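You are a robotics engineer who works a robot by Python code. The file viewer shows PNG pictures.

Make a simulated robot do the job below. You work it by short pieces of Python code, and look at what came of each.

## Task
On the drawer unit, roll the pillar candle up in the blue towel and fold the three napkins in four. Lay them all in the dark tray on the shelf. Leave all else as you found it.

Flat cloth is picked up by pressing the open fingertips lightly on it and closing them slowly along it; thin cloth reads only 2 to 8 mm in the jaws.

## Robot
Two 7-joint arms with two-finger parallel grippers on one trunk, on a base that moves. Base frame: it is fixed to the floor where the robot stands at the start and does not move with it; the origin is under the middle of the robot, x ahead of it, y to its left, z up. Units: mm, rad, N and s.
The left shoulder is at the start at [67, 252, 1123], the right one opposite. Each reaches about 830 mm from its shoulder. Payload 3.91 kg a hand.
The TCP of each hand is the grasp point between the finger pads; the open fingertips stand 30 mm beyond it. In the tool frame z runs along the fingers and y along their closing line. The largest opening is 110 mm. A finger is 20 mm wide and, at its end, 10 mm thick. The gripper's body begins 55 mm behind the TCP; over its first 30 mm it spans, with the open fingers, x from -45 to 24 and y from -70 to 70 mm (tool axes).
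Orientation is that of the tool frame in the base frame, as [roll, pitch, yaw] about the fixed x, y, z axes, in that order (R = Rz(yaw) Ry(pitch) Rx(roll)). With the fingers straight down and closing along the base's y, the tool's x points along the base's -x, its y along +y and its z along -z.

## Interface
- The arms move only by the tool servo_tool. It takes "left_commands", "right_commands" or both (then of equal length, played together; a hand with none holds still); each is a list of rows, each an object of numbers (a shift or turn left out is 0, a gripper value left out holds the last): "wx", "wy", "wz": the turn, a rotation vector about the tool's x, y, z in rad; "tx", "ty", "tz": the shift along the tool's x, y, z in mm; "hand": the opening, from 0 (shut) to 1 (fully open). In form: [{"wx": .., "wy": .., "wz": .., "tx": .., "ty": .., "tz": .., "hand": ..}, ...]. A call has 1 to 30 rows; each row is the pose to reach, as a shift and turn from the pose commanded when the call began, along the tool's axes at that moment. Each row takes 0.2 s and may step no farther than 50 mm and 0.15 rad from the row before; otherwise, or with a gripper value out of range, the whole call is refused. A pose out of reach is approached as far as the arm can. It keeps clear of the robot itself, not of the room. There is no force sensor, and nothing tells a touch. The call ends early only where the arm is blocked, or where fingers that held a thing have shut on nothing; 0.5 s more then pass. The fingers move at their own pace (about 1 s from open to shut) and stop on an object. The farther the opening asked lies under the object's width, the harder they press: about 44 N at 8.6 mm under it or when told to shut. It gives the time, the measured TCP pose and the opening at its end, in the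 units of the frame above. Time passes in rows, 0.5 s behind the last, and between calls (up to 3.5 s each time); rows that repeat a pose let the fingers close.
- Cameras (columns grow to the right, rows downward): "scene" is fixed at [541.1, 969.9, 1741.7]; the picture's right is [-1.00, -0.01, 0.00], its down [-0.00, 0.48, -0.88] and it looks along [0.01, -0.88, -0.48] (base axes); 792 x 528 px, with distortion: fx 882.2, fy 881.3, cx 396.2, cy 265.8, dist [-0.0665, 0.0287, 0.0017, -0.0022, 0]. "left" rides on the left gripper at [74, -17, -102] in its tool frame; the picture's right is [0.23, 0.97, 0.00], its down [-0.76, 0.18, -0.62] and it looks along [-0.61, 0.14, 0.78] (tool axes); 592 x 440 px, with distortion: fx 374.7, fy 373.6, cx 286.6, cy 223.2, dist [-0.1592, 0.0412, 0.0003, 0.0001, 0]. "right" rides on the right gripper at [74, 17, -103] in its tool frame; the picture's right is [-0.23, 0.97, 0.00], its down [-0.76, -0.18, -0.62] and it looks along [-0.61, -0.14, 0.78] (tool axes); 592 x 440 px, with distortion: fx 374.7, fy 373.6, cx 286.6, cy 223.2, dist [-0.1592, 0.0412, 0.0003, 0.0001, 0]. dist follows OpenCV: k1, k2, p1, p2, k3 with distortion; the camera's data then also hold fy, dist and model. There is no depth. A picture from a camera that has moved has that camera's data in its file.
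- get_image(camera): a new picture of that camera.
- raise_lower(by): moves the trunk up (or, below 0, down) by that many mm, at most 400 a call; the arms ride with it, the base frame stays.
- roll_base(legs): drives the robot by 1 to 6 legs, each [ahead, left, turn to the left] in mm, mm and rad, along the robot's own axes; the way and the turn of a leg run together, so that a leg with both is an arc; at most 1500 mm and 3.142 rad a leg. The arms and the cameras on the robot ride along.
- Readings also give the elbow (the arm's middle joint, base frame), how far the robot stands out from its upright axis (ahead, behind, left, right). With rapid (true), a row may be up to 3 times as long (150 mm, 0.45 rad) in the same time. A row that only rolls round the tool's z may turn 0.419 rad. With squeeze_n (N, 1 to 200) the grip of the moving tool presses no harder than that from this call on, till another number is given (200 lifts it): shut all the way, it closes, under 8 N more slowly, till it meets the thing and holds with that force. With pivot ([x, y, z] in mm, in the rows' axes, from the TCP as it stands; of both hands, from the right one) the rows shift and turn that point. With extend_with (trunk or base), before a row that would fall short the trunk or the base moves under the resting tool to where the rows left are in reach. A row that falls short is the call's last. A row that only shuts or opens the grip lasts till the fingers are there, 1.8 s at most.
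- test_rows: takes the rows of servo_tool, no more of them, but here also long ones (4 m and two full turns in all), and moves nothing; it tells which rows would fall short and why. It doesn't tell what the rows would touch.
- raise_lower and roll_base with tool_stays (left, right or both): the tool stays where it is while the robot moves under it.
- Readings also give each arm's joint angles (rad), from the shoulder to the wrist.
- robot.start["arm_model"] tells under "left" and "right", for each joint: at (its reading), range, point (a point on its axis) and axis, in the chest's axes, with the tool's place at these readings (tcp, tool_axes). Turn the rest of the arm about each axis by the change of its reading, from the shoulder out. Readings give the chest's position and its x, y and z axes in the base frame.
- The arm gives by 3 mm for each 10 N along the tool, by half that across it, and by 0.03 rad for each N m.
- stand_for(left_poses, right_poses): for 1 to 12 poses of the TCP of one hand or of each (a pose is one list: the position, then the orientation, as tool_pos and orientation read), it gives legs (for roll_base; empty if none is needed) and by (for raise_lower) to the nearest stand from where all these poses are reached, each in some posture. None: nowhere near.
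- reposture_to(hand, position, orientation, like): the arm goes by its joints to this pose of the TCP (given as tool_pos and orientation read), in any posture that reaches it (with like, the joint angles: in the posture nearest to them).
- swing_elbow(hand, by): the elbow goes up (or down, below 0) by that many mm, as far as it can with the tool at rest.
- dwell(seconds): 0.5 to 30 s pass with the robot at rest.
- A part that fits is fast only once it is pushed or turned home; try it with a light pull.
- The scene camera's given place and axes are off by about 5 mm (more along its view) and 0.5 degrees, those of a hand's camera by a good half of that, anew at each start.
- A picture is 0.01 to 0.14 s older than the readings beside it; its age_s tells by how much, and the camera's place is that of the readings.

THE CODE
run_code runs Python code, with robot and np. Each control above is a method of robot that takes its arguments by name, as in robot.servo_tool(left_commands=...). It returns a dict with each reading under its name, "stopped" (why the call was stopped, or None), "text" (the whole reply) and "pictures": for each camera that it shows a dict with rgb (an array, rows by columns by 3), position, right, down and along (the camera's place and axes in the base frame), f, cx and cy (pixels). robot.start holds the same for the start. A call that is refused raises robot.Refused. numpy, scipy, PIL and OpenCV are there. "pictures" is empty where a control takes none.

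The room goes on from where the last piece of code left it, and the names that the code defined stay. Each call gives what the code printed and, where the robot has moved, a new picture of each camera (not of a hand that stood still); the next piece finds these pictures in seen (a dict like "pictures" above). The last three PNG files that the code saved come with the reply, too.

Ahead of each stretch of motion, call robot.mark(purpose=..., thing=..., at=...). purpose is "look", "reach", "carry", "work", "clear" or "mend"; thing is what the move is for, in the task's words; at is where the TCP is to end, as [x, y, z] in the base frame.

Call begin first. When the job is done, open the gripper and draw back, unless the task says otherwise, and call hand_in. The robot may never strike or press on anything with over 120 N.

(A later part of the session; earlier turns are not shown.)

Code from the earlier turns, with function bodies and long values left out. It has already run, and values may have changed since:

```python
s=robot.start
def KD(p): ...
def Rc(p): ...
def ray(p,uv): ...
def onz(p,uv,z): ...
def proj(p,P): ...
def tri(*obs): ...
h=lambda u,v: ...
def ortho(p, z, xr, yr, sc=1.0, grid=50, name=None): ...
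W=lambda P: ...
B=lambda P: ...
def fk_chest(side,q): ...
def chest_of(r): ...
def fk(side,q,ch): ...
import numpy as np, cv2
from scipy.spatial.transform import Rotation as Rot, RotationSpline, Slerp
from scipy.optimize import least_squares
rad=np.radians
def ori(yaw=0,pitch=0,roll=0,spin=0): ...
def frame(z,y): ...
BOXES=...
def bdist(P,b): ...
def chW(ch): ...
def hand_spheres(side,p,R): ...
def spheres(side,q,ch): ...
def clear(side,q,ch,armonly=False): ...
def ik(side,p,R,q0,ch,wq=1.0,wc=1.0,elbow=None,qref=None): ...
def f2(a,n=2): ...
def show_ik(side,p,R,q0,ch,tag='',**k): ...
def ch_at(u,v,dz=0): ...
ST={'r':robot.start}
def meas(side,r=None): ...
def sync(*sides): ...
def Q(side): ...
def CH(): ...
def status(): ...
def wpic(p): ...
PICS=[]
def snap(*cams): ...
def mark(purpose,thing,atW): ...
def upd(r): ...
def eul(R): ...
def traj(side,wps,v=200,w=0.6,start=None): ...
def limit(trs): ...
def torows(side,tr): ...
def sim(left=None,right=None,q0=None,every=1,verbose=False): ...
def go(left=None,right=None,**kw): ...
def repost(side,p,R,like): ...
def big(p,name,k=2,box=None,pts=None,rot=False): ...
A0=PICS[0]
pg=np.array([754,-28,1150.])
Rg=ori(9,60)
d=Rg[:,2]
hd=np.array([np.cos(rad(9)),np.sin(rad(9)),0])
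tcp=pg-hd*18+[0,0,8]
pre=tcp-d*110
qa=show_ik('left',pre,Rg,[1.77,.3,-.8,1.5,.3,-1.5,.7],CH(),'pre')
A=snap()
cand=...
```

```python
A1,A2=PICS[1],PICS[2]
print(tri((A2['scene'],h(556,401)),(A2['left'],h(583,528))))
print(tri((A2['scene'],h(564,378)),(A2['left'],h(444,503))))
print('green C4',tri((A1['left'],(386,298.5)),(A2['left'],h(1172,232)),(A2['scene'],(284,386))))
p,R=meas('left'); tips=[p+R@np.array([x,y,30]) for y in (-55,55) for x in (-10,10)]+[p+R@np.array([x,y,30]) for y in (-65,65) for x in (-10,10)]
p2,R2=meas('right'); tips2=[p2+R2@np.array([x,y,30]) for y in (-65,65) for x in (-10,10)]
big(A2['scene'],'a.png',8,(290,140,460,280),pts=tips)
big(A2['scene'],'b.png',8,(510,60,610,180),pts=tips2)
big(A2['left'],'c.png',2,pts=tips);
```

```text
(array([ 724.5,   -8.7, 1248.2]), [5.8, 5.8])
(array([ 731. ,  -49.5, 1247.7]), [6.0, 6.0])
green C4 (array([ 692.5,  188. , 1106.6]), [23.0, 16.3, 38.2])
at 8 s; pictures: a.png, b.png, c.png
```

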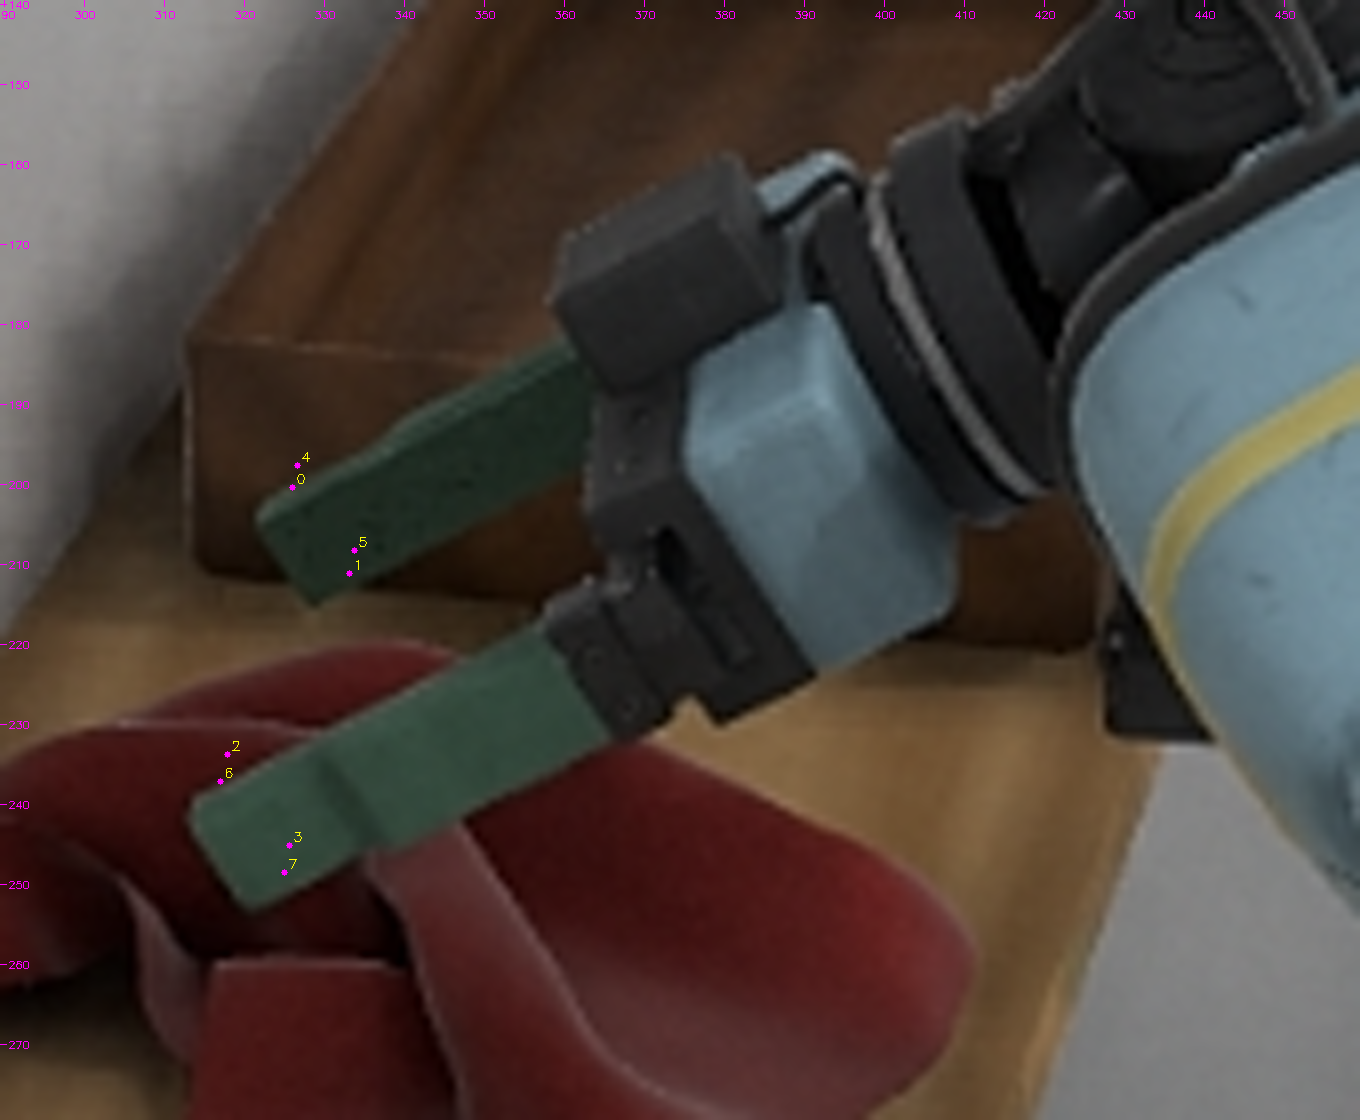

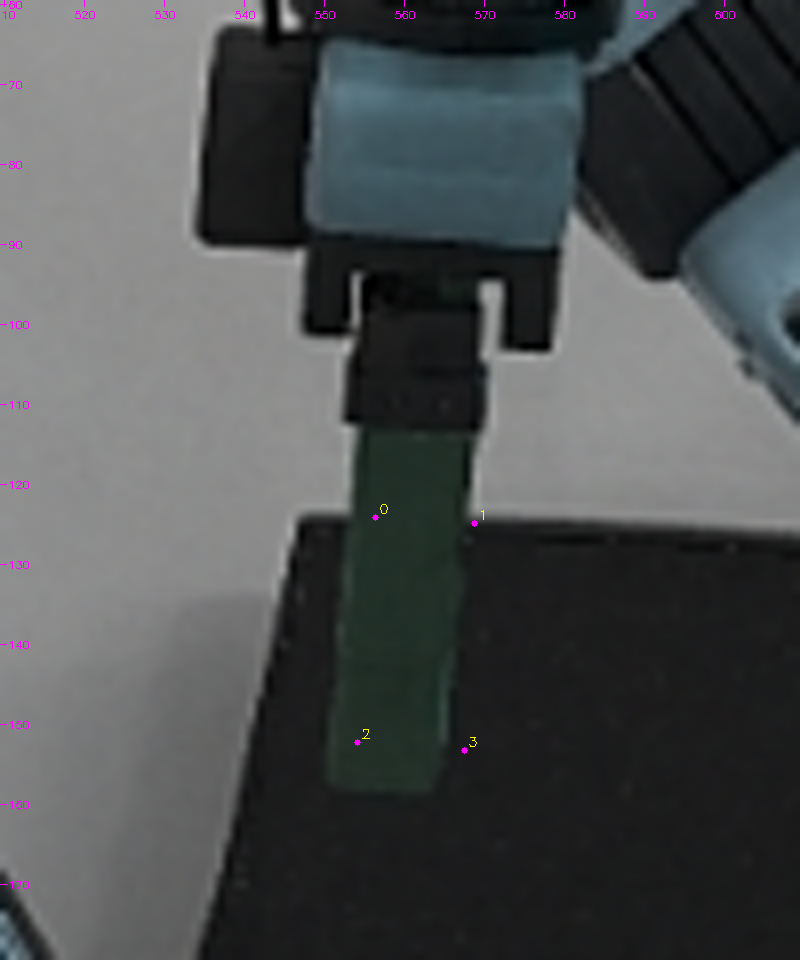

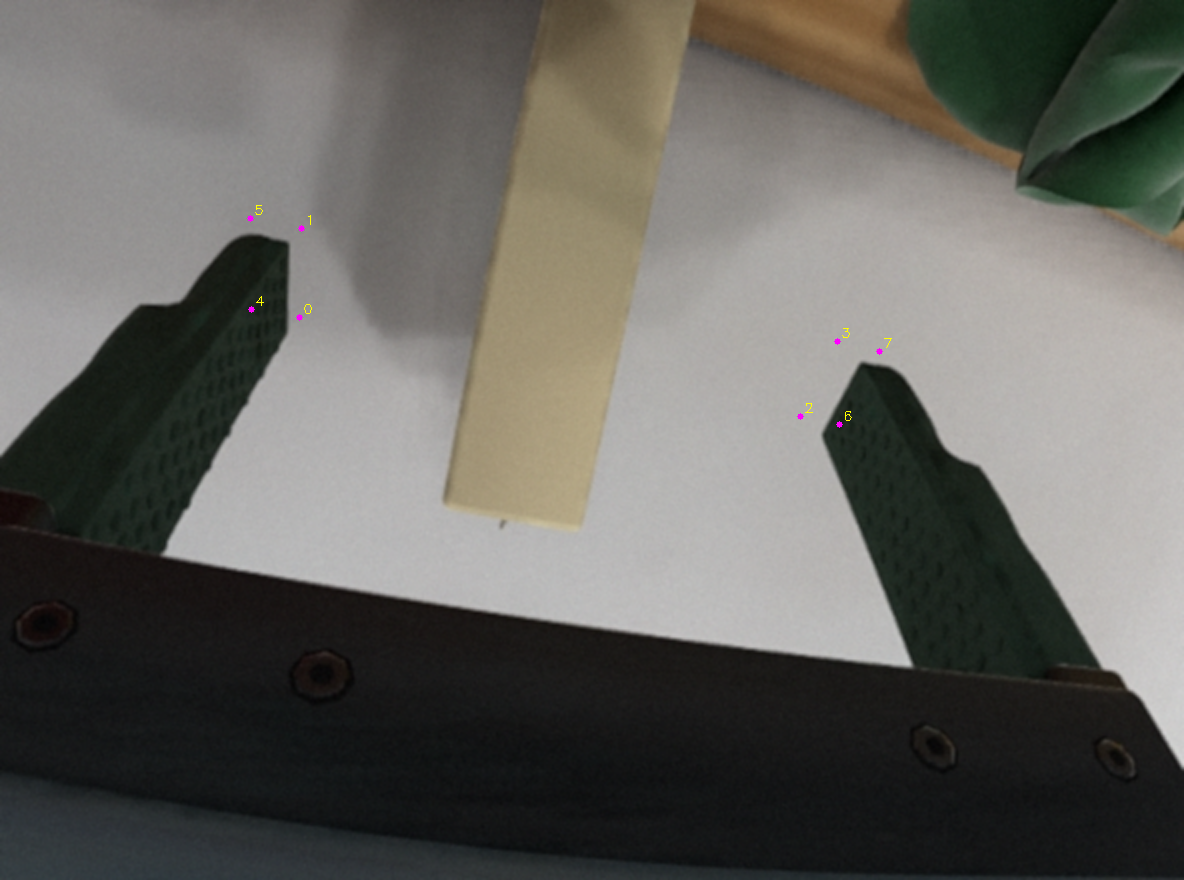

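```python
lib3=r'''
CAL={c:np.zeros(6) for c in ('scene','left','right')}
def cor(p,c,x=None):
    x=CAL[c] if x is None else x
    R=Rc(p); d=dict(p); d['position']=np.array(p['position'])+R@x[:3]; R2=R@Rot.from_rotvec(x[3:]/1000).as_matrix()
    d['right'],d['down'],d['along']=R2.T; return d
POSE={}
def snap(*cams):
    out={}
    for c in cams or ('scene','left','right'):
        out[c]=wpic(robot.get_image(camera=c)['pictures'][c])
    PICS.append(out); POSE[len(PICS)-1]={sd:meas(sd)+(ST['r'][sd+'_width'],) for sd in ('left','right')}
    print('pics #',len(PICS)-1); return V(len(PICS)-1)
def V(i): return {c:cor(p,c) for c,p in PICS[i].items()}
OBS={}   # name -> list of (pic index, cam, uv)
KNOWN=[] # (pic index, cam, side, tool point, uv, sigma px)
def ba(verbose=True):
    names=list(OBS); X0=[tri(*[(cor(PICS[i][c],c),uv) for i,c,uv in OBS[n]])[0] for n in names]
    keys=sorted({(i,c) for n in names for i,c,uv in OBS[n] if c!='scene'}|{(k[0],k[2]) for k in KNOWN if k[1]!=k[2]})
    def unpack(x):
        return {'scene':x[:6],'left':x[6:12],'right':x[12:18]},x[18:21],x[21],{k:x[22+3*j:25+3*j] for j,k in enumerate(keys)},x[22+3*len(keys):].reshape(-1,3)
    def f(x):
        cal,od,tz,off,X=unpack(x); res=[]
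        def cam(i,c):
            d=cor(PICS[i][c],c,cal[c])
            if c!='scene':
                if (i,c) in off: d['position']=d['position']+off[(i,c)]
                if i==0:
                    Rz=Rot.from_euler('z',od[2]/1000).as_matrix()
                    for k in ('right','down','along','position'): d[k]=Rz@d[k]
                    d['position']=d['position']+[od[0],od[1],0]
            return d
        for n,P in zip(names,X):
            for i,c,uv in OBS[n]: res.append((proj(cam(i,c),P)-uv)/.7)
        for i,c,sd,pt,uv,sg in KNOWN:
            p,R,_=POSE[i][sd]; P=p+R@(np.array(pt,float)+[0,0,tz*(pt[2]==30)])
            if (i,sd) in off: P=P+off[(i,sd)]
            res.append((proj(cam(i,c),P)-uv)/sg)
        res+=[cal['scene']/[7,7,10,9,9,9],cal['left']/[3,3,4,5,5,5],cal['right']/[3,3,4,5,5,5],od/[5,5,4],[tz/1.5]]+[o/1.5 for o in off.values()]
        return np.concatenate(res)
    x0=np.r_[CAL['scene'],CAL['left'],CAL['right'],np.zeros(4+3*len(keys)),np.ravel(X0)]
    o=least_squares(f,x0,loss='soft_l1',f_scale=2); cal,od,tz,off,X=unpack(o.x)
    for c in cal: CAL[c]=cal[c].copy()
    r=f(o.x); k=0
    print({c:f2(v,1) for c,v in cal.items()},'odo',od,'tipz',round(tz,1))
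    for n,P in zip(names,X):
        m=2*len(OBS[n])
        if verbose: print(' ',n,f2(P,1),f2(r[k:k+m]*.7,1))
        k+=m
    if verbose: print(' known',f2(r[k:k+2*len(KNOWN)],1)); print({k:f2(v,1) for k,v in off.items()})
    return dict(zip(names,X))
'''
open('lib3.py','w').write(lib3); exec(lib3)
POSE[2]={sd:meas(sd)+(110,) for sd in ('left','right')}
POSE[0]={sd:meas(sd,s)+(110,) for sd in ('left','right')}
big(PICS[2]['left'],'a.png',4,(100,100,460,240))
big(PICS[2]['right'],'b.png',4,(100,100,460,240))
big(PICS[2]['scene'],'c.png',4,(210,170,560,528));
```

```text
at 8 s; pictures: a.png, b.png, c.png
```

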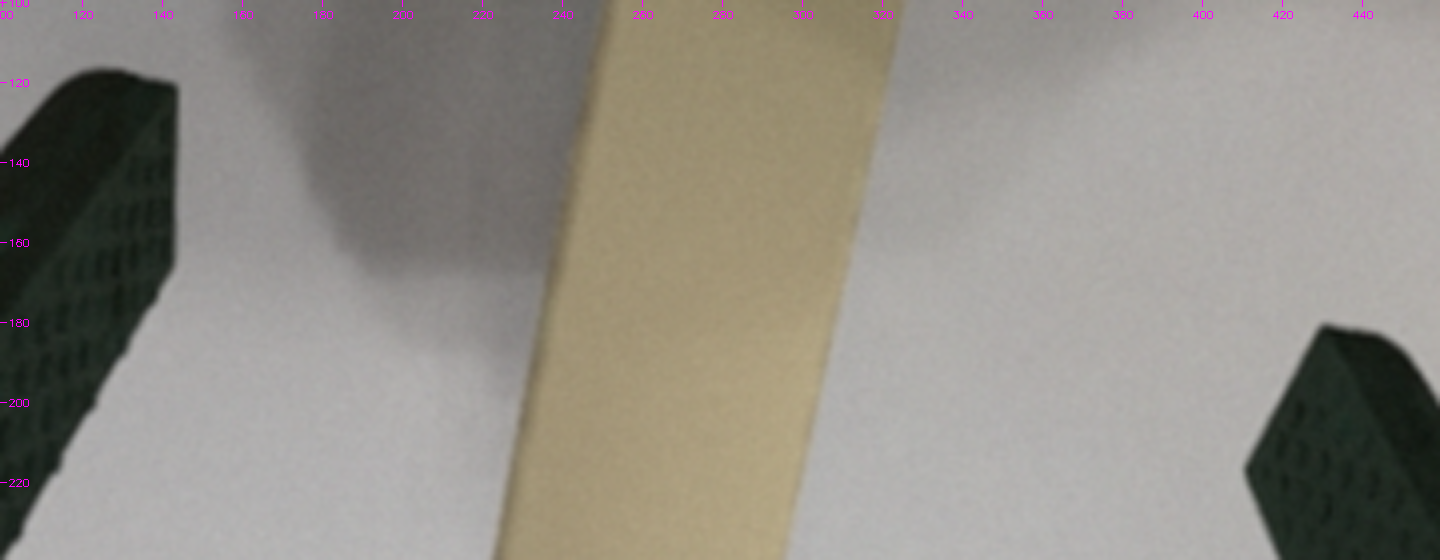

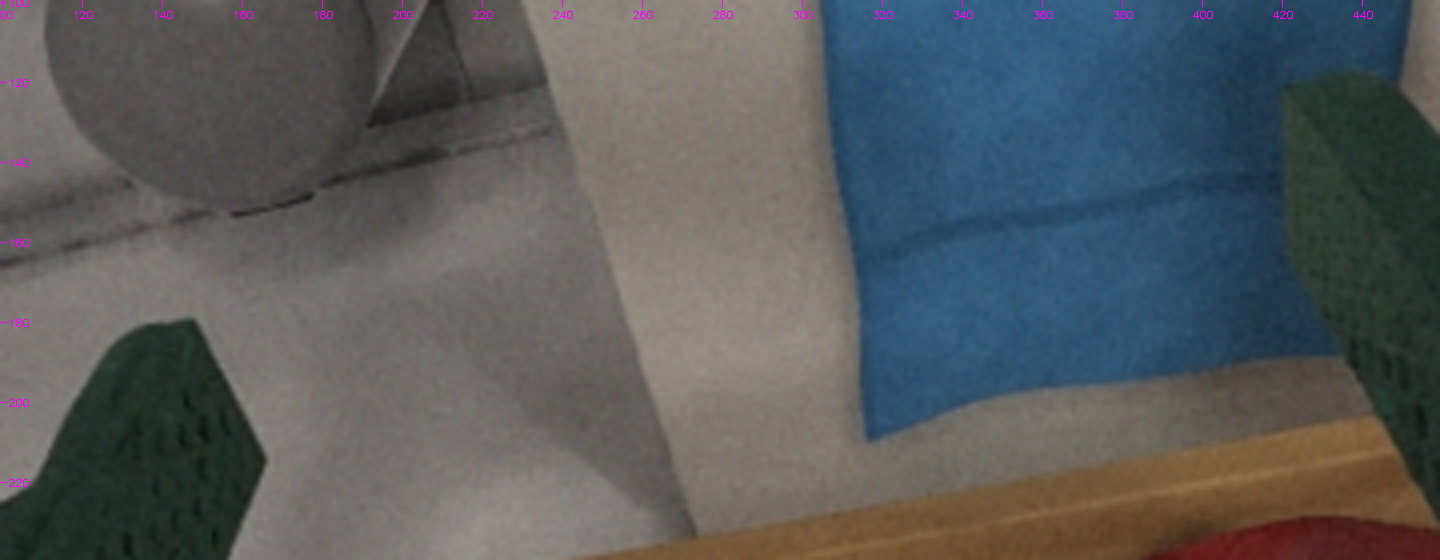

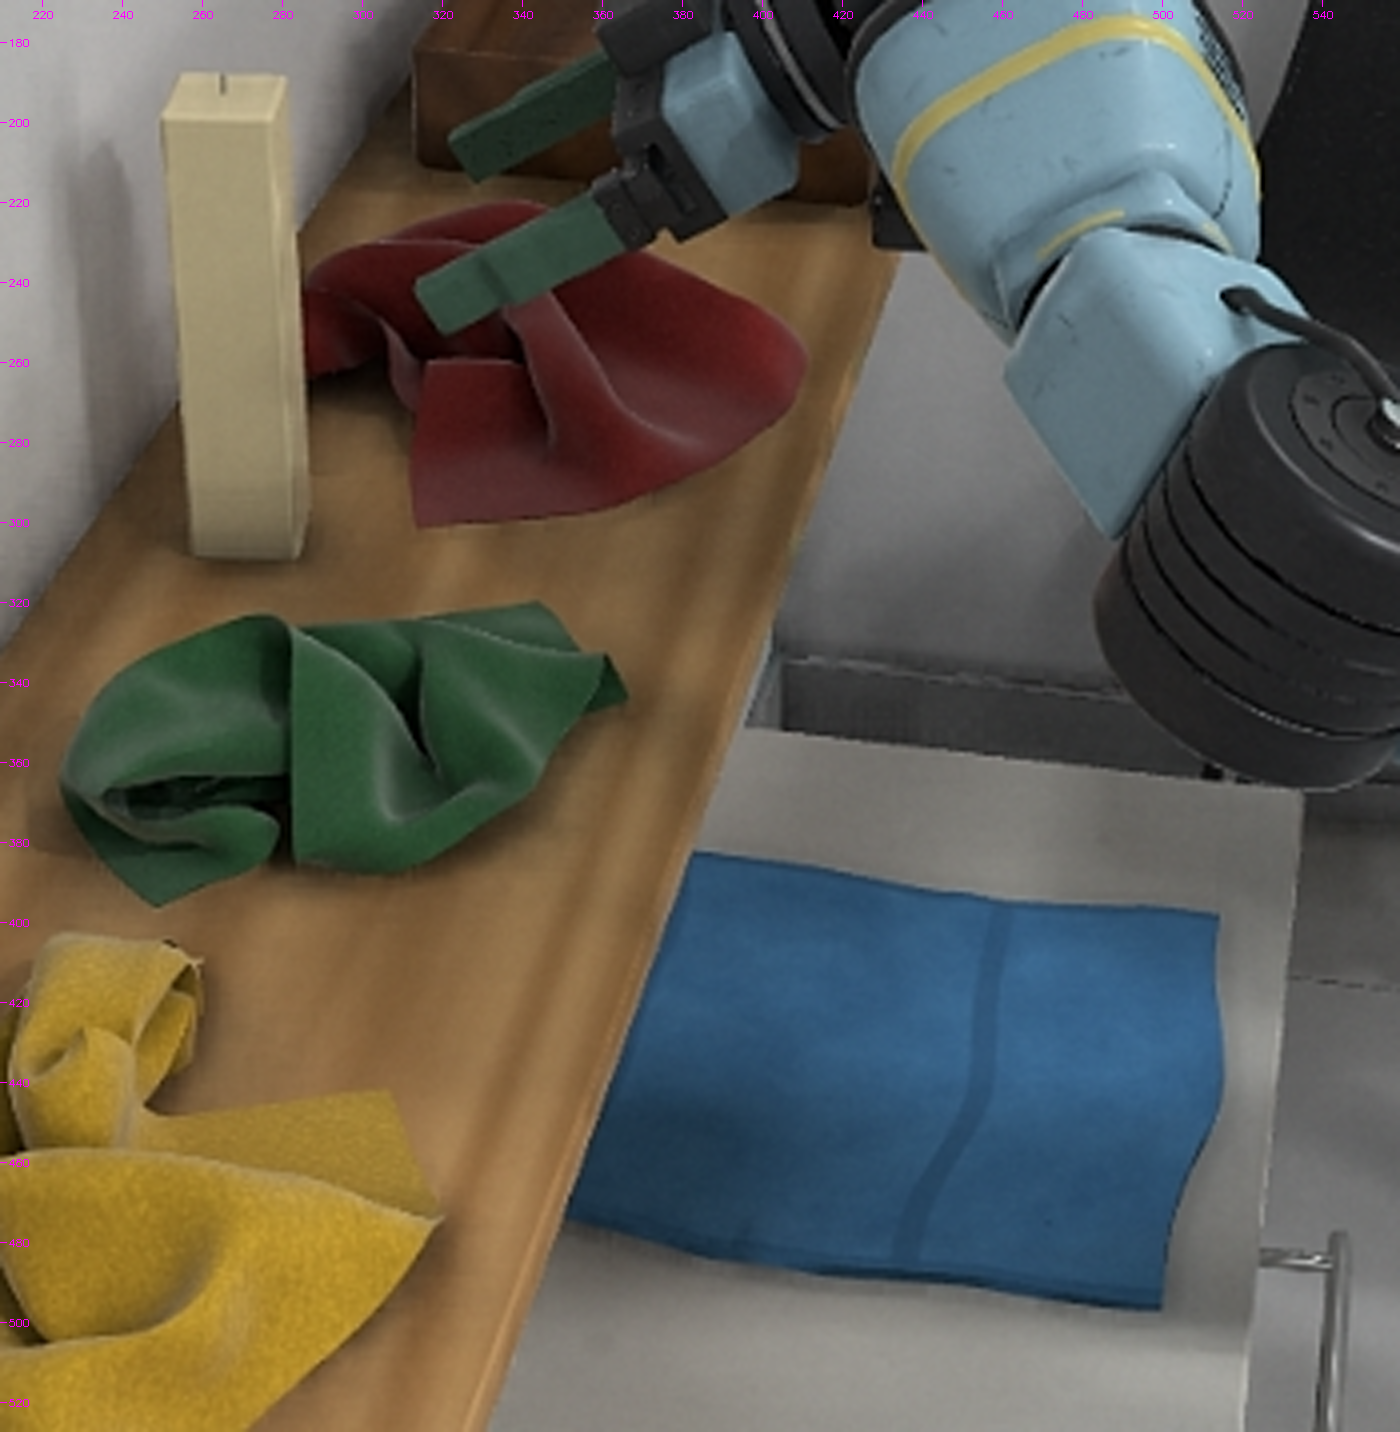

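```python
def z4(X,Y,box,k=4): return (box[0]+X/k-.5+.5/k,box[1]+Y/k-.5+.5/k)
b1=(100,100); b2=(210,170)
KNOWN[:]=[(2,'left','left',(x,y,30),z4(X,Y,b1),1.5) for x,y,X,Y in ((-10,-55,175,268),(10,-55,178,85),(-10,55,1244,470),(10,55,1323,324))]
KNOWN+=[(2,'right','right',(x,y,30),z4(X,Y,b1),1.5) for x,y,X,Y in ((-10,-55,267,461),(10,-55,194,318),(-10,55,1286,262),(10,55,1284,88))]
KNOWN+=[(2,'scene','left',(-10,-55,30),z4(255,522,(290,140),8),.7),(2,'scene','left',(10,-55,30),z4(315,608,(290,140),8),.7),
        (2,'scene','left',(-10,65,30),z4(187,822,(290,140),8),1),(2,'scene','left',(10,65,30),z4(249,916,(290,140),8),1),
        (2,'scene','right',(0,65,30),z4(380,793,(510,60),8),1),(0,'scene','left',(0,65,30),h(965,619),1)]
OBS.clear()
OBS['g1']=[(0,'left',h(26,287)),(1,'left',(252.3,198)),(2,'scene',z4(540,601,b2)),(0,'right',h(670,552))]
OBS['g2']=[(0,'left',h(130,254)),(1,'left',(313.5,175)),(2,'scene',z4(629,699,b2))]
OBS['g3']=[(0,'left',h(338,491)),(1,'left',(390,270))]
OBS['red']=[(1,'left',(209.5,229)),(2,'scene',z4(416,527,b2))]
OBS['y1']=[(0,'left',h(497,416)),(2,'scene',z4(389,1090,b2))]
OBS['tnr']=[(0,'right',h(276,61)),(1,'right',(282.3,29)),(2,'scene',z4(1219,914,b2))]
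OBS['tnl']=[(0,'right',h(604,40)),(2,'scene',z4(1162,1310,b2))]
OBS['tfr']=[(0,'right',h(350,420)),(1,'right',(315.5,209.8))]
OBS['unit']=[(0,'right',h(136,36)),(1,'right',(206.3,28)),(2,'scene',z4(1305,790,b2))]
OBS['ctl']=[(2,'scene',z4(275,120,b2)),(2,'left',h(583,528))]
OBS['ctr']=[(2,'scene',z4(288,75,b2)),(2,'left',h(444,503))]
OBS['cbl']=[(2,'scene',z4(302,559,b2)),(1,'left',(231.5,254))]
X=ba()
```

```text
{'scene': '[0.2 -4.2 4.2 2.6 5.4 -4.8]', 'left': '[-0.7 -4.5 8.0 -2.7 -4.8 -2.7]', 'right': '[2.3 -0.8 0.4 3.5 0.2 2.0]'} odo [ 0.3 -2.6 -0.2] tipz -1.3
  g1 [626.5 -4.5 1070.3] [-0.2 0.8 -0.1 -0.5 0.3 0.2 0.1 -0.1]
  g2 [581.1 54.9 1072.5] [-0.1 -0.1 0.1 0.2 0.0 0.1]
  g3 [701.2 195.2 1072.2] [0.1 -0.2 -0.0 0.3]
  red [684.9 -47.6 1069.7] [-0.0 0.1 0.1 0.1]
  y1 [606.2 269.1 1071.4] [0.0 -0.1 -0.1 -0.1]
  tnr [379.3 -293.6 753.4] [0.1 -0.3 -0.0 0.7 0.5 0.1]
  tnl [384.1 -28.7 751.4] [0.0 -0.0 -0.0 -0.0]
  tfr [739.7 -308.2 756.4] [0.0 -0.0 0.0 0.0]
  unit [347.0 -411.7 746.9] [-0.2 0.1 0.1 -0.6 -0.7 -0.0]
  ctl [719.4 -15.4 1247.1] [-0.0 0.0 -0.0 0.0]
  ctr [726.6 -53.5 1247.2] [-0.0 0.1 -0.0 0.0]
  cbl [719.5 -15.7 1070.7] [-0.0 -0.0 0.0 -0.0]
 known [0.5 0.1 0.4 -0.9 -0.8 0.9 -0.1 -0.6 0.7 0.6 -0.2 -0.5 0.2 0.7 -0.4 -0.6 0.5 0.2 0.0 0.2 -0.3 -0.4 -0.2 -0.6 -0.0 -0.5 -0.2 -0.0]
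{(0, 'left'): '[0.5 -0.4 0.9]', (0, 'right'): '[-1.1 0.1 -0.2]', (1, 'left'): '[0.0 -0.3 0.2]', (1, 'right'): '[0.4 0.1 0.1]', (2, 'left'): '[0.2 0.3 -0.4]', (2, 'right'): '[-0.1 0.3 -0.7]'}
at 8 s; pictures: none, as the robot has not moved
```

```python
A1,A2=V(1),V(2)
ortho(A1['left'],1070,(500,830),(-330,480),1.9,name='a.png')
ortho(A2['scene'],1070,(500,850),(-800,450),1.25,name='b.png')
ortho(A1['right'],750,(300,830),(-480,130),1.8,name='c.png');
print('tray bottom',onz(A2['scene'],[h(629,423),h(853,441)],1070))
for z in (1120,1125,1130): print('tray top',z,onz(A2['scene'],[h(627,365),h(856,384),h(729,222)],z)[:,:2].ravel())
```

```text
tray bottom [[ 769.1 -357.7 1070. ]
 [ 563.9 -360.5 1070. ]]
tray top 1120 [ 773.6 -373.8  564.3 -372.8  771.4 -789. ]
tray top 1125 [ 770.2 -362.4  562.6 -361.4  768.  -774.3]
tray top 1130 [ 766.9 -351.   561.  -350.   764.7 -759.6]
at 8 s; pictures: a.png, b.png, c.png
```

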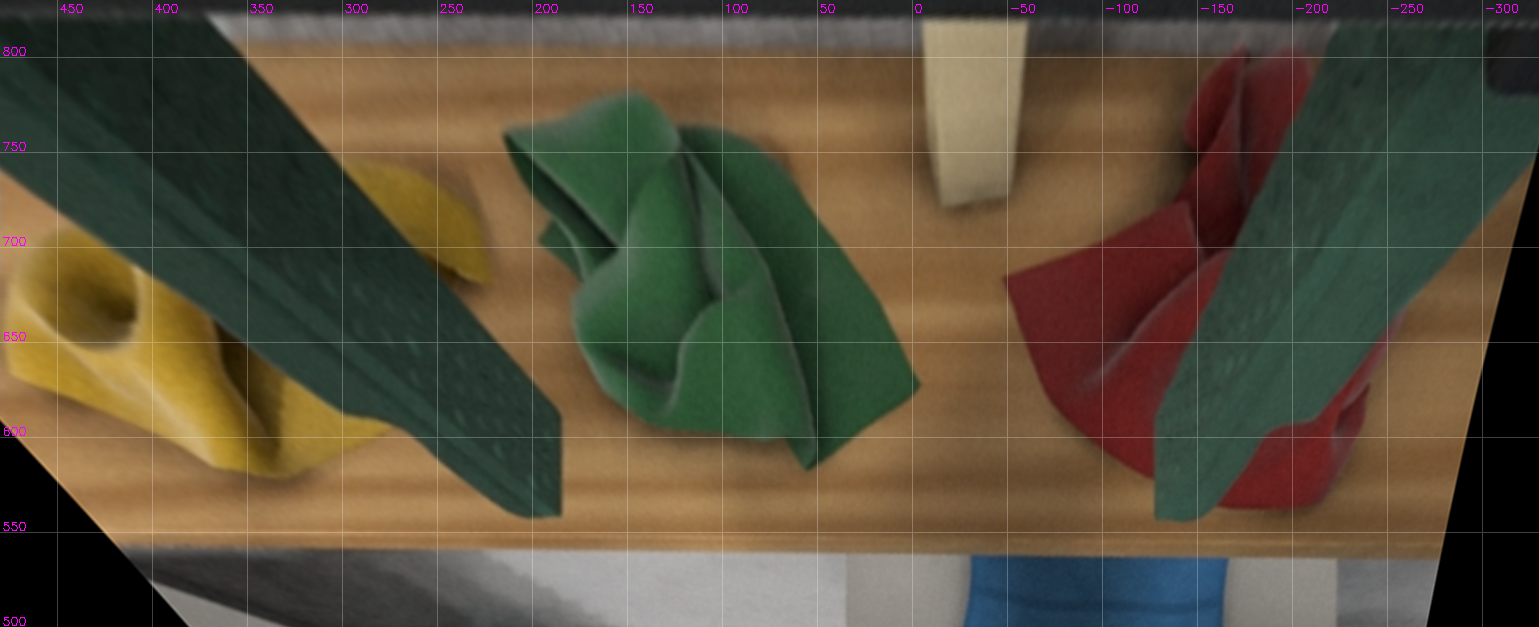

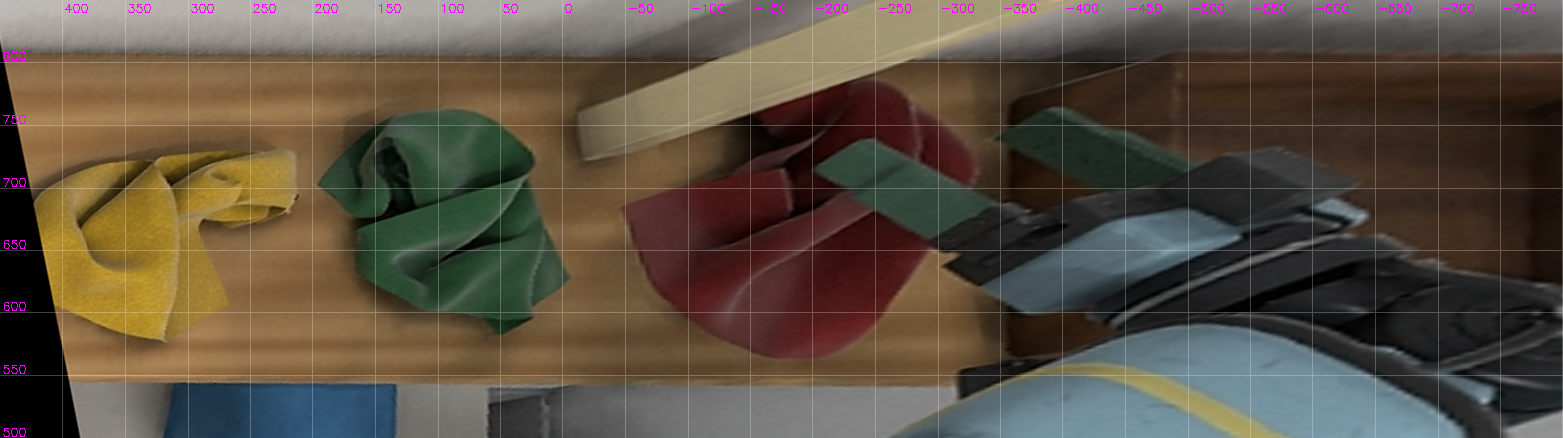

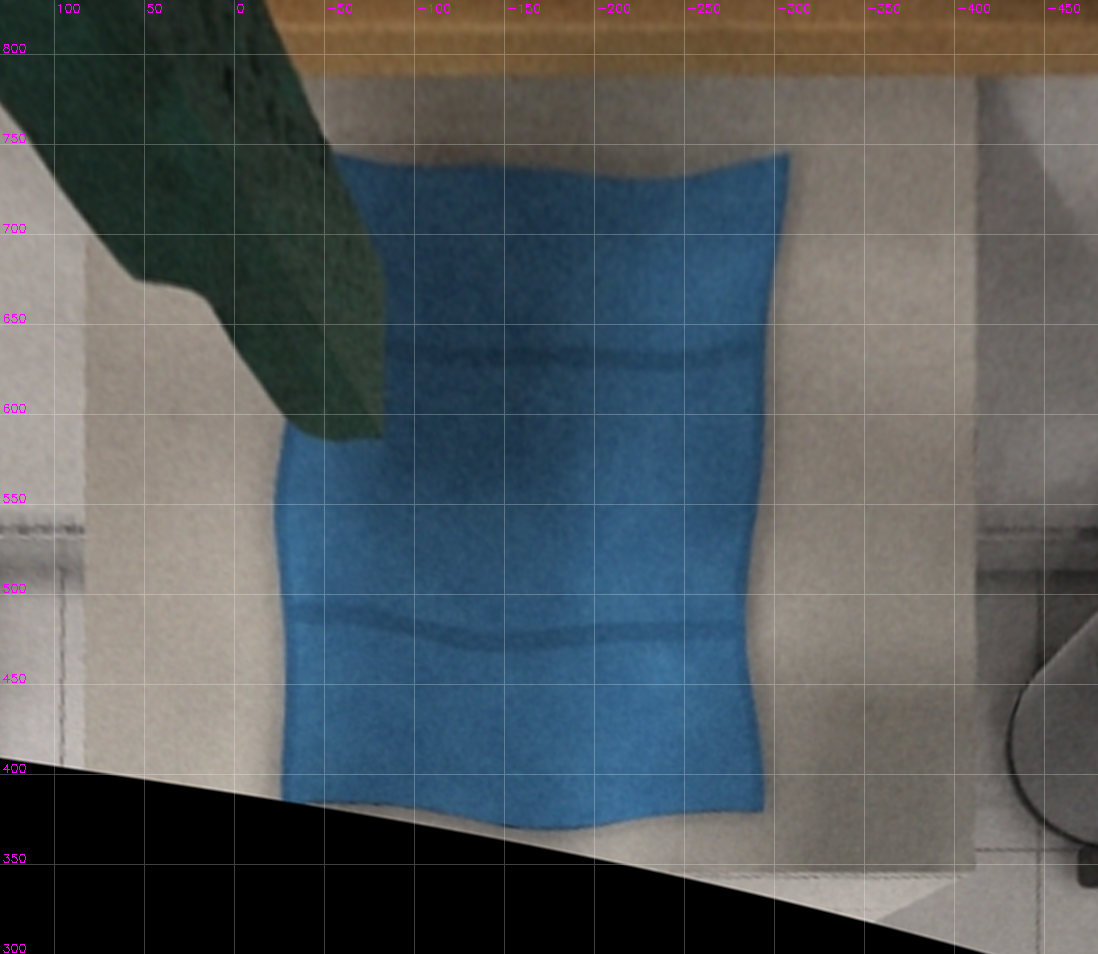

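```python
ZT=749.; ZS=1070.
BOXES.clear(); BOXES.update({'shelf':([542,-800,1050],[805,470,1070]),'unit':([346,-412,0],[805,85,749]),'wall':([802,-2000,0],[1000,2000,2500]),'tray':([561,-775,1070],[771,-358,1126])})
hd=np.array([np.cos(rad(10)),np.sin(rad(10)),0]); Rg=ori(10,60)
cc=np.array([742.5,-31.5,1158.5]); tcp=cc-hd*18+[0,0,8]
mark('reach','pillar candle',tcp)
tr=traj('left',[(tcp,Rg,.62,5),(tcp,Rg,.6,1)])
go(left=tr)
go(left=traj('left',[(None,None,0,1)]),squeeze_n=25); status()
A=snap()
```

```text
t 11.8 stopped None chest [46 -167 1132] pitch 28.0
  left [724.4 -35.1 1166.6] z [0.85 0.15 -0.50] y [-0.17 0.98 0.00] w 39.9 dcmd [-0.3 -0.5 0.1] 0.003 q [2.33 0.36 -1.57 1.34 0.83 -1.31 1.23] el [374 174 1210] {}
  right [346.8 -281.7 1290.5] z [-0.00 0.00 -1.00] y [-0.00 1.00 0.00] w 109.9 dcmd [-0.5 -1.1 0.1] 0.000 q [2.77 0.48 -1.32 1.66 -0.81 2.01 -1.70] el [292 -546 1331] {}
pics # 3
at 12 s; pictures: scene, left
```

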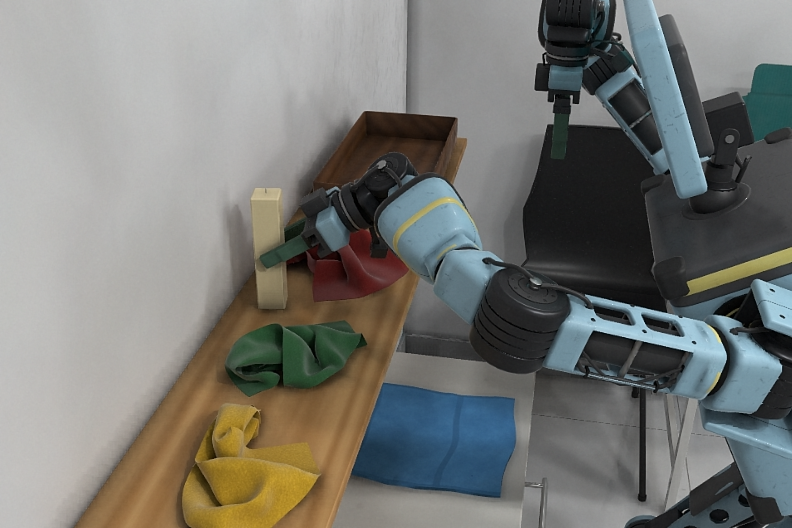

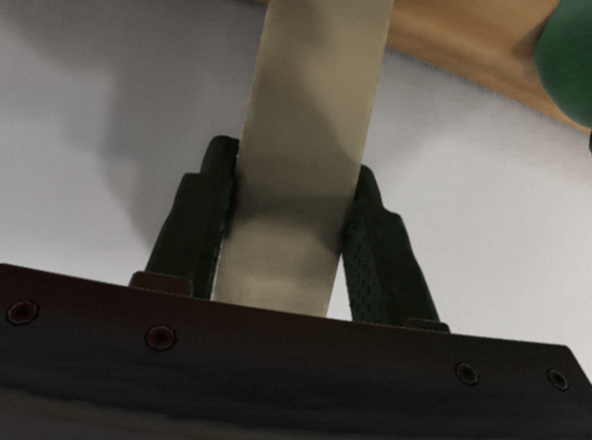

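```python
cct=Rg.T@(cc-tcp); Rl=ori(90,-30)
sl=Slerp([0,1],Rot.from_matrix([Rg,Rl]))
def cw(c,f,n=None):
    R=sl(f).as_matrix(); w=(np.array(c,float)-R@cct,R,None)
    return w if n is None else w+(n,)
for f in np.linspace(0,1,6): R=sl(f).as_matrix(); print(f,f2(R[:,2]),'candle up',f2(R@Rg.T@[0,0,1]))
wps=[cw([735,-33,1185],0,2),cw([620,-55,1195],.1,3),cw([490,-100,1170],.35,4),cw([450,-135,1050],.65,4),cw([455,-155,900],.92,4),cw([490,-161,815],1,3)]
tr=traj('left',wps)
sim(left=tr,verbose=True)
for p,R,_ in tr:
    c=p+R@cct; ax=R@Rg.T@[0,0,1]; pts=np.array([c+ax*t for t in np.linspace(-88,88,9)]); print(round(bdist(pts,BOXES['shelf']).min()-28),end=' ')
```

```text
0.0 [0.85 0.15 -0.50] candle up [-0.00 -0.00 1.00]
0.2 [0.69 0.16 -0.71] candle up [0.18 0.27 0.94]
0.4 [0.49 0.08 -0.87] candle up [0.28 0.55 0.79]
0.6000000000000001 [0.29 -0.07 -0.96] candle up [0.28 0.79 0.55]
0.8 [0.11 -0.28 -0.95] candle up [0.18 0.94 0.27]
1.0 [-0.00 -0.50 -0.87] candle up [0.00 1.00 0.00]
0 [723 -35 1182] [2.35 0.35 -1.56 1.33 0.85 -1.32 1.21] [372 173 1217] 0.0 {}
1 [717 -36 1193] [2.37 0.35 -1.55 1.33 0.86 -1.34 1.20] [370 173 1223] 0.0 {}
2 [693 -41 1199] [2.39 0.37 -1.53 1.40 0.91 -1.43 1.27] [367 178 1229] 0.0 {}
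3 [647 -49 1204] [2.42 0.40 -1.50 1.55 0.97 -1.56 1.38] [360 187 1238] 0.1 {}
4 [604 -59 1205] [2.44 0.41 -1.46 1.67 1.03 -1.67 1.50] [356 191 1244] 0.0 {}
5 [567 -69 1204] [2.46 0.40 -1.43 1.73 1.14 -1.76 1.65] [354 188 1252] 0.0 {}
6 [530 -81 1200] [2.49 0.38 -1.41 1.78 1.27 -1.82 1.83] [352 183 1261] 0.0 {}
7 [499 -93 1193] [2.52 0.37 -1.41 1.82 1.40 -1.84 2.00] [349 179 1270] 0.0 {}
8 [478 -103 1185] [2.54 0.36 -1.41 1.84 1.51 -1.83 2.14] [347 175 1275] 0.0 {}
9 [472 -108 1177] [2.54 0.36 -1.43 1.84 1.56 -1.80 2.21] [347 175 1276] 0.0 {}
10 [465 -113 1169] [2.54 0.36 -1.44 1.84 1.60 -1.77 2.28] [347 175 1275] 0.0 {}
11 [460 -117 1154] [2.52 0.36 -1.44 1.86 1.63 -1.74 2.35] [350 177 1268] 0.0 {}
12 [455 -121 1139] [2.49 0.37 -1.44 1.88 1.64 -1.71 2.42] [354 178 1260] 0.0 {}
13 [451 -125 1122] [2.45 0.38 -1.44 1.90 1.65 -1.68 2.49] [358 181 1248] 0.0 {}
14 [447 -129 1104] [2.41 0.39 -1.45 1.92 1.65 -1.64 2.56] [362 184 1236] 0.0 {}
15 [446 -132 1086] [2.37 0.40 -1.45 1.93 1.65 -1.60 2.61] [365 188 1223] 0.0 {}
16 [444 -135 1069] [2.33 0.41 -1.46 1.95 1.64 -1.56 2.66] [368 192 1210] 0.0 {}
17 [445 -139 1033] [2.24 0.44 -1.48 1.96 1.61 -1.47 2.74] [372 200 1182] 0.0 {'shelf': 46}
18 [447 -143 993] [2.14 0.47 -1.50 1.96 1.57 -1.37 2.79] [373 209 1151] 0.0 {'shelf': 27}
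19 [450 -146 954] [2.04 0.50 -1.52 1.95 1.53 -1.27 2.83] [370 218 1119] 0.0 {'shelf': 24}
20 [454 -149 919] [1.94 0.52 -1.53 1.93 1.51 -1.17 2.85] [364 226 1088] 0.0 {'shelf': 35}
21 [462 -151 888] [1.87 0.52 -1.54 1.88 1.48 -1.11 2.83] [361 226 1067] 0.0 {'shelf': 30}
22 [474 -152 859] [1.81 0.51 -1.55 1.80 1.48 -1.05 2.78] [359 223 1048] 0.0 {'shelf': 22}
23 [490 -153 833] [1.75 0.50 -1.55 1.70 1.50 -1.00 2.72] [356 218 1032] 0.0 {'shelf': 20}
sim left 24 rows; end q [1.75 0.50 -1.55 1.70 1.50 -1.00 2.72] el [356 218 1032] err 0.1 {'shelf': (20, 23), 'unit': (114, 23), 'wall': (98, 0), 'tray': (189, 19)}
every row is in reach
-12 -1 4 9 10 9 10 32 52 63 65 58 44 44 62 96 134 162 188 213
at 12 s; pictures: scene
```

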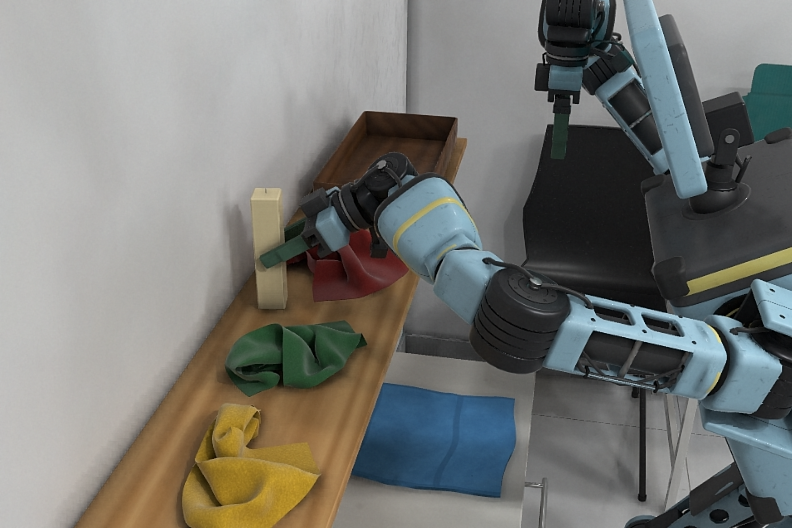

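```python
wps=[cw([735,-33,1190],0,2),cw([620,-50,1205],.1,3),cw([480,-95,1175],.35,4),cw([432,-135,1050],.65,4),cw([435,-155,900],.92,4),cw([470,-161,820],1,3)]
tr=traj('left',wps)
mark('carry','pillar candle',np.array([515,-161,774])-Rl@cct)
go(left=tr); status()
A=snap()
```

```text
STOPPED: stopped in row 19 (right hand): the arm was blocked (arm near the robot's body); the commanded pose is now the measured one
!! ended early / off
t 15.9 stopped stopped in row 19 (right hand): the arm was blocked (arm near the robot's body); the commanded pose is now the measured one chest [46 -167 1132] pitch 28.0
  left [426.5 -134.9 1072.0] z [0.24 -0.11 -0.96] y [-0.86 0.44 -0.27] w 39.9 dcmd [-43.5 18.1 234.0] 0.710 q [2.33 0.41 -1.44 2.00 1.65 -1.58 2.71] el [368 192 1212] {}
  right [346.6 -282.5 1289.9] z [-0.00 0.00 -1.00] y [-0.00 1.00 0.00] w 109.9 dcmd [-0.7 -1.9 -0.5] 0.000 q [2.77 0.48 -1.32 1.66 -0.81 2.01 -1.70] el [292 -546 1330] {}
Traceback (most recent call last):
  File "code17", line 5, in <module>
    go(left=tr); status()
    ~~^^^^^^^^^
RuntimeError: motion ended early
at 16 s; pictures: scene, left
```

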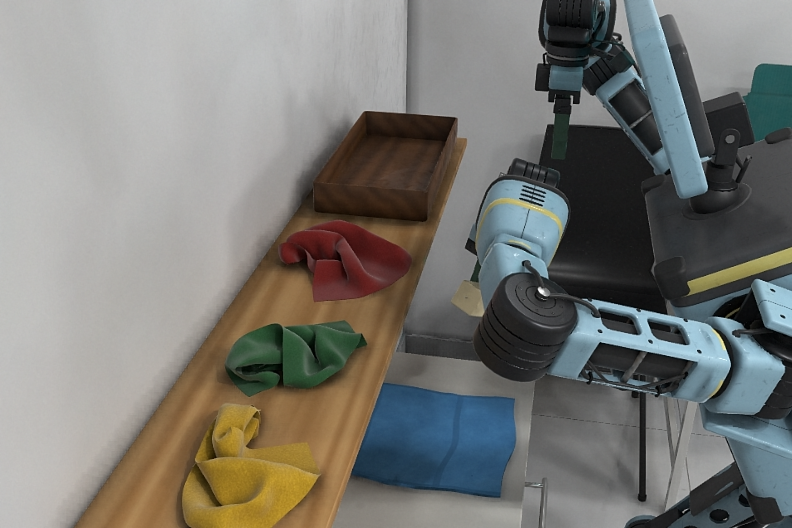

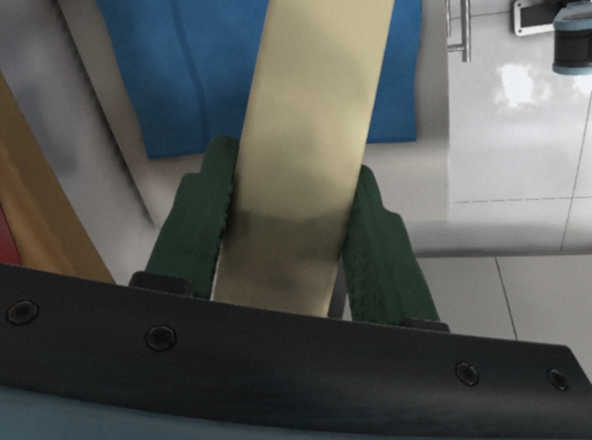

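```python
print(ST['r']['text'])
sync()
A=snap()
def armgap(ql,qr,ch=None):
    ch=ch or CH()
    def sp(sd,q):
        C,r=spheres(sd,q,ch); p,R,_,_=fk(sd,q,ch); w=ST['r'][sd+'_width']/2+5
        F=np.array([p+R@np.array([0,y,z]) for y in(-w,w) for z in (20,-10,-40)])
        return np.vstack([C,F]),np.r_[r,[11]*6]
    Cl,rl=sp('left',ql); Cr,rr=sp('right',qr)
    D=np.linalg.norm(Cl[:,None]-Cr[None],axis=2)-rl[:,None]-rr[None]
    return round(D.min()),np.unravel_index(D.argmin(),D.shape)
print(armgap(Q('left'),Q('right')))
big(A['right'],'a.png',2); big(A['scene'],'b.png',4,(420,0,792,380));
```

```text
clock: 15.9
left_tool_pos: [395.1, -209.7, 1072.0]
left_orientation: [-2.873, 0.011, -2.22]
left_width: 39.9
left_joint angles: [2.332, 0.412, -1.44, 1.997, 1.651, -1.576, 2.705]
left_elbow: [396.1, 122.1, 1211.9]
right_tool_pos: [289.9, -340.4, 1289.9]
right_orientation: [-3.142, -0.003, 2.962]
right_width: 109.9
right_joint angles: [2.773, 0.48, -1.319, 1.662, -0.81, 2.011, -1.696]
right_elbow: [189.0, -590.1, 1330.0]
left joints allow a turn about the tool's z of: [5.585, -0.349]
trunk travel left (down, up): [-387.0, 128.0]
robot x, y, heading: [-31.1, -162.5, -0.18]
stands out: [470.0, 300.0, 420.0, 450.0]
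chest position: [14.7, -172.3, 1132.0]
chest axes: [[0.8687, -0.1585, -0.4693], [0.1796, 0.9837, 0.0003], [0.4616, -0.0845, 0.883]]
stopped in row 19 (right hand): the arm was blocked (arm near the robot's body); the commanded pose is now the measured one
pics # 4
(54, (np.int64(14), np.int64(25)))
at 16 s; pictures: a.png, b.png
```

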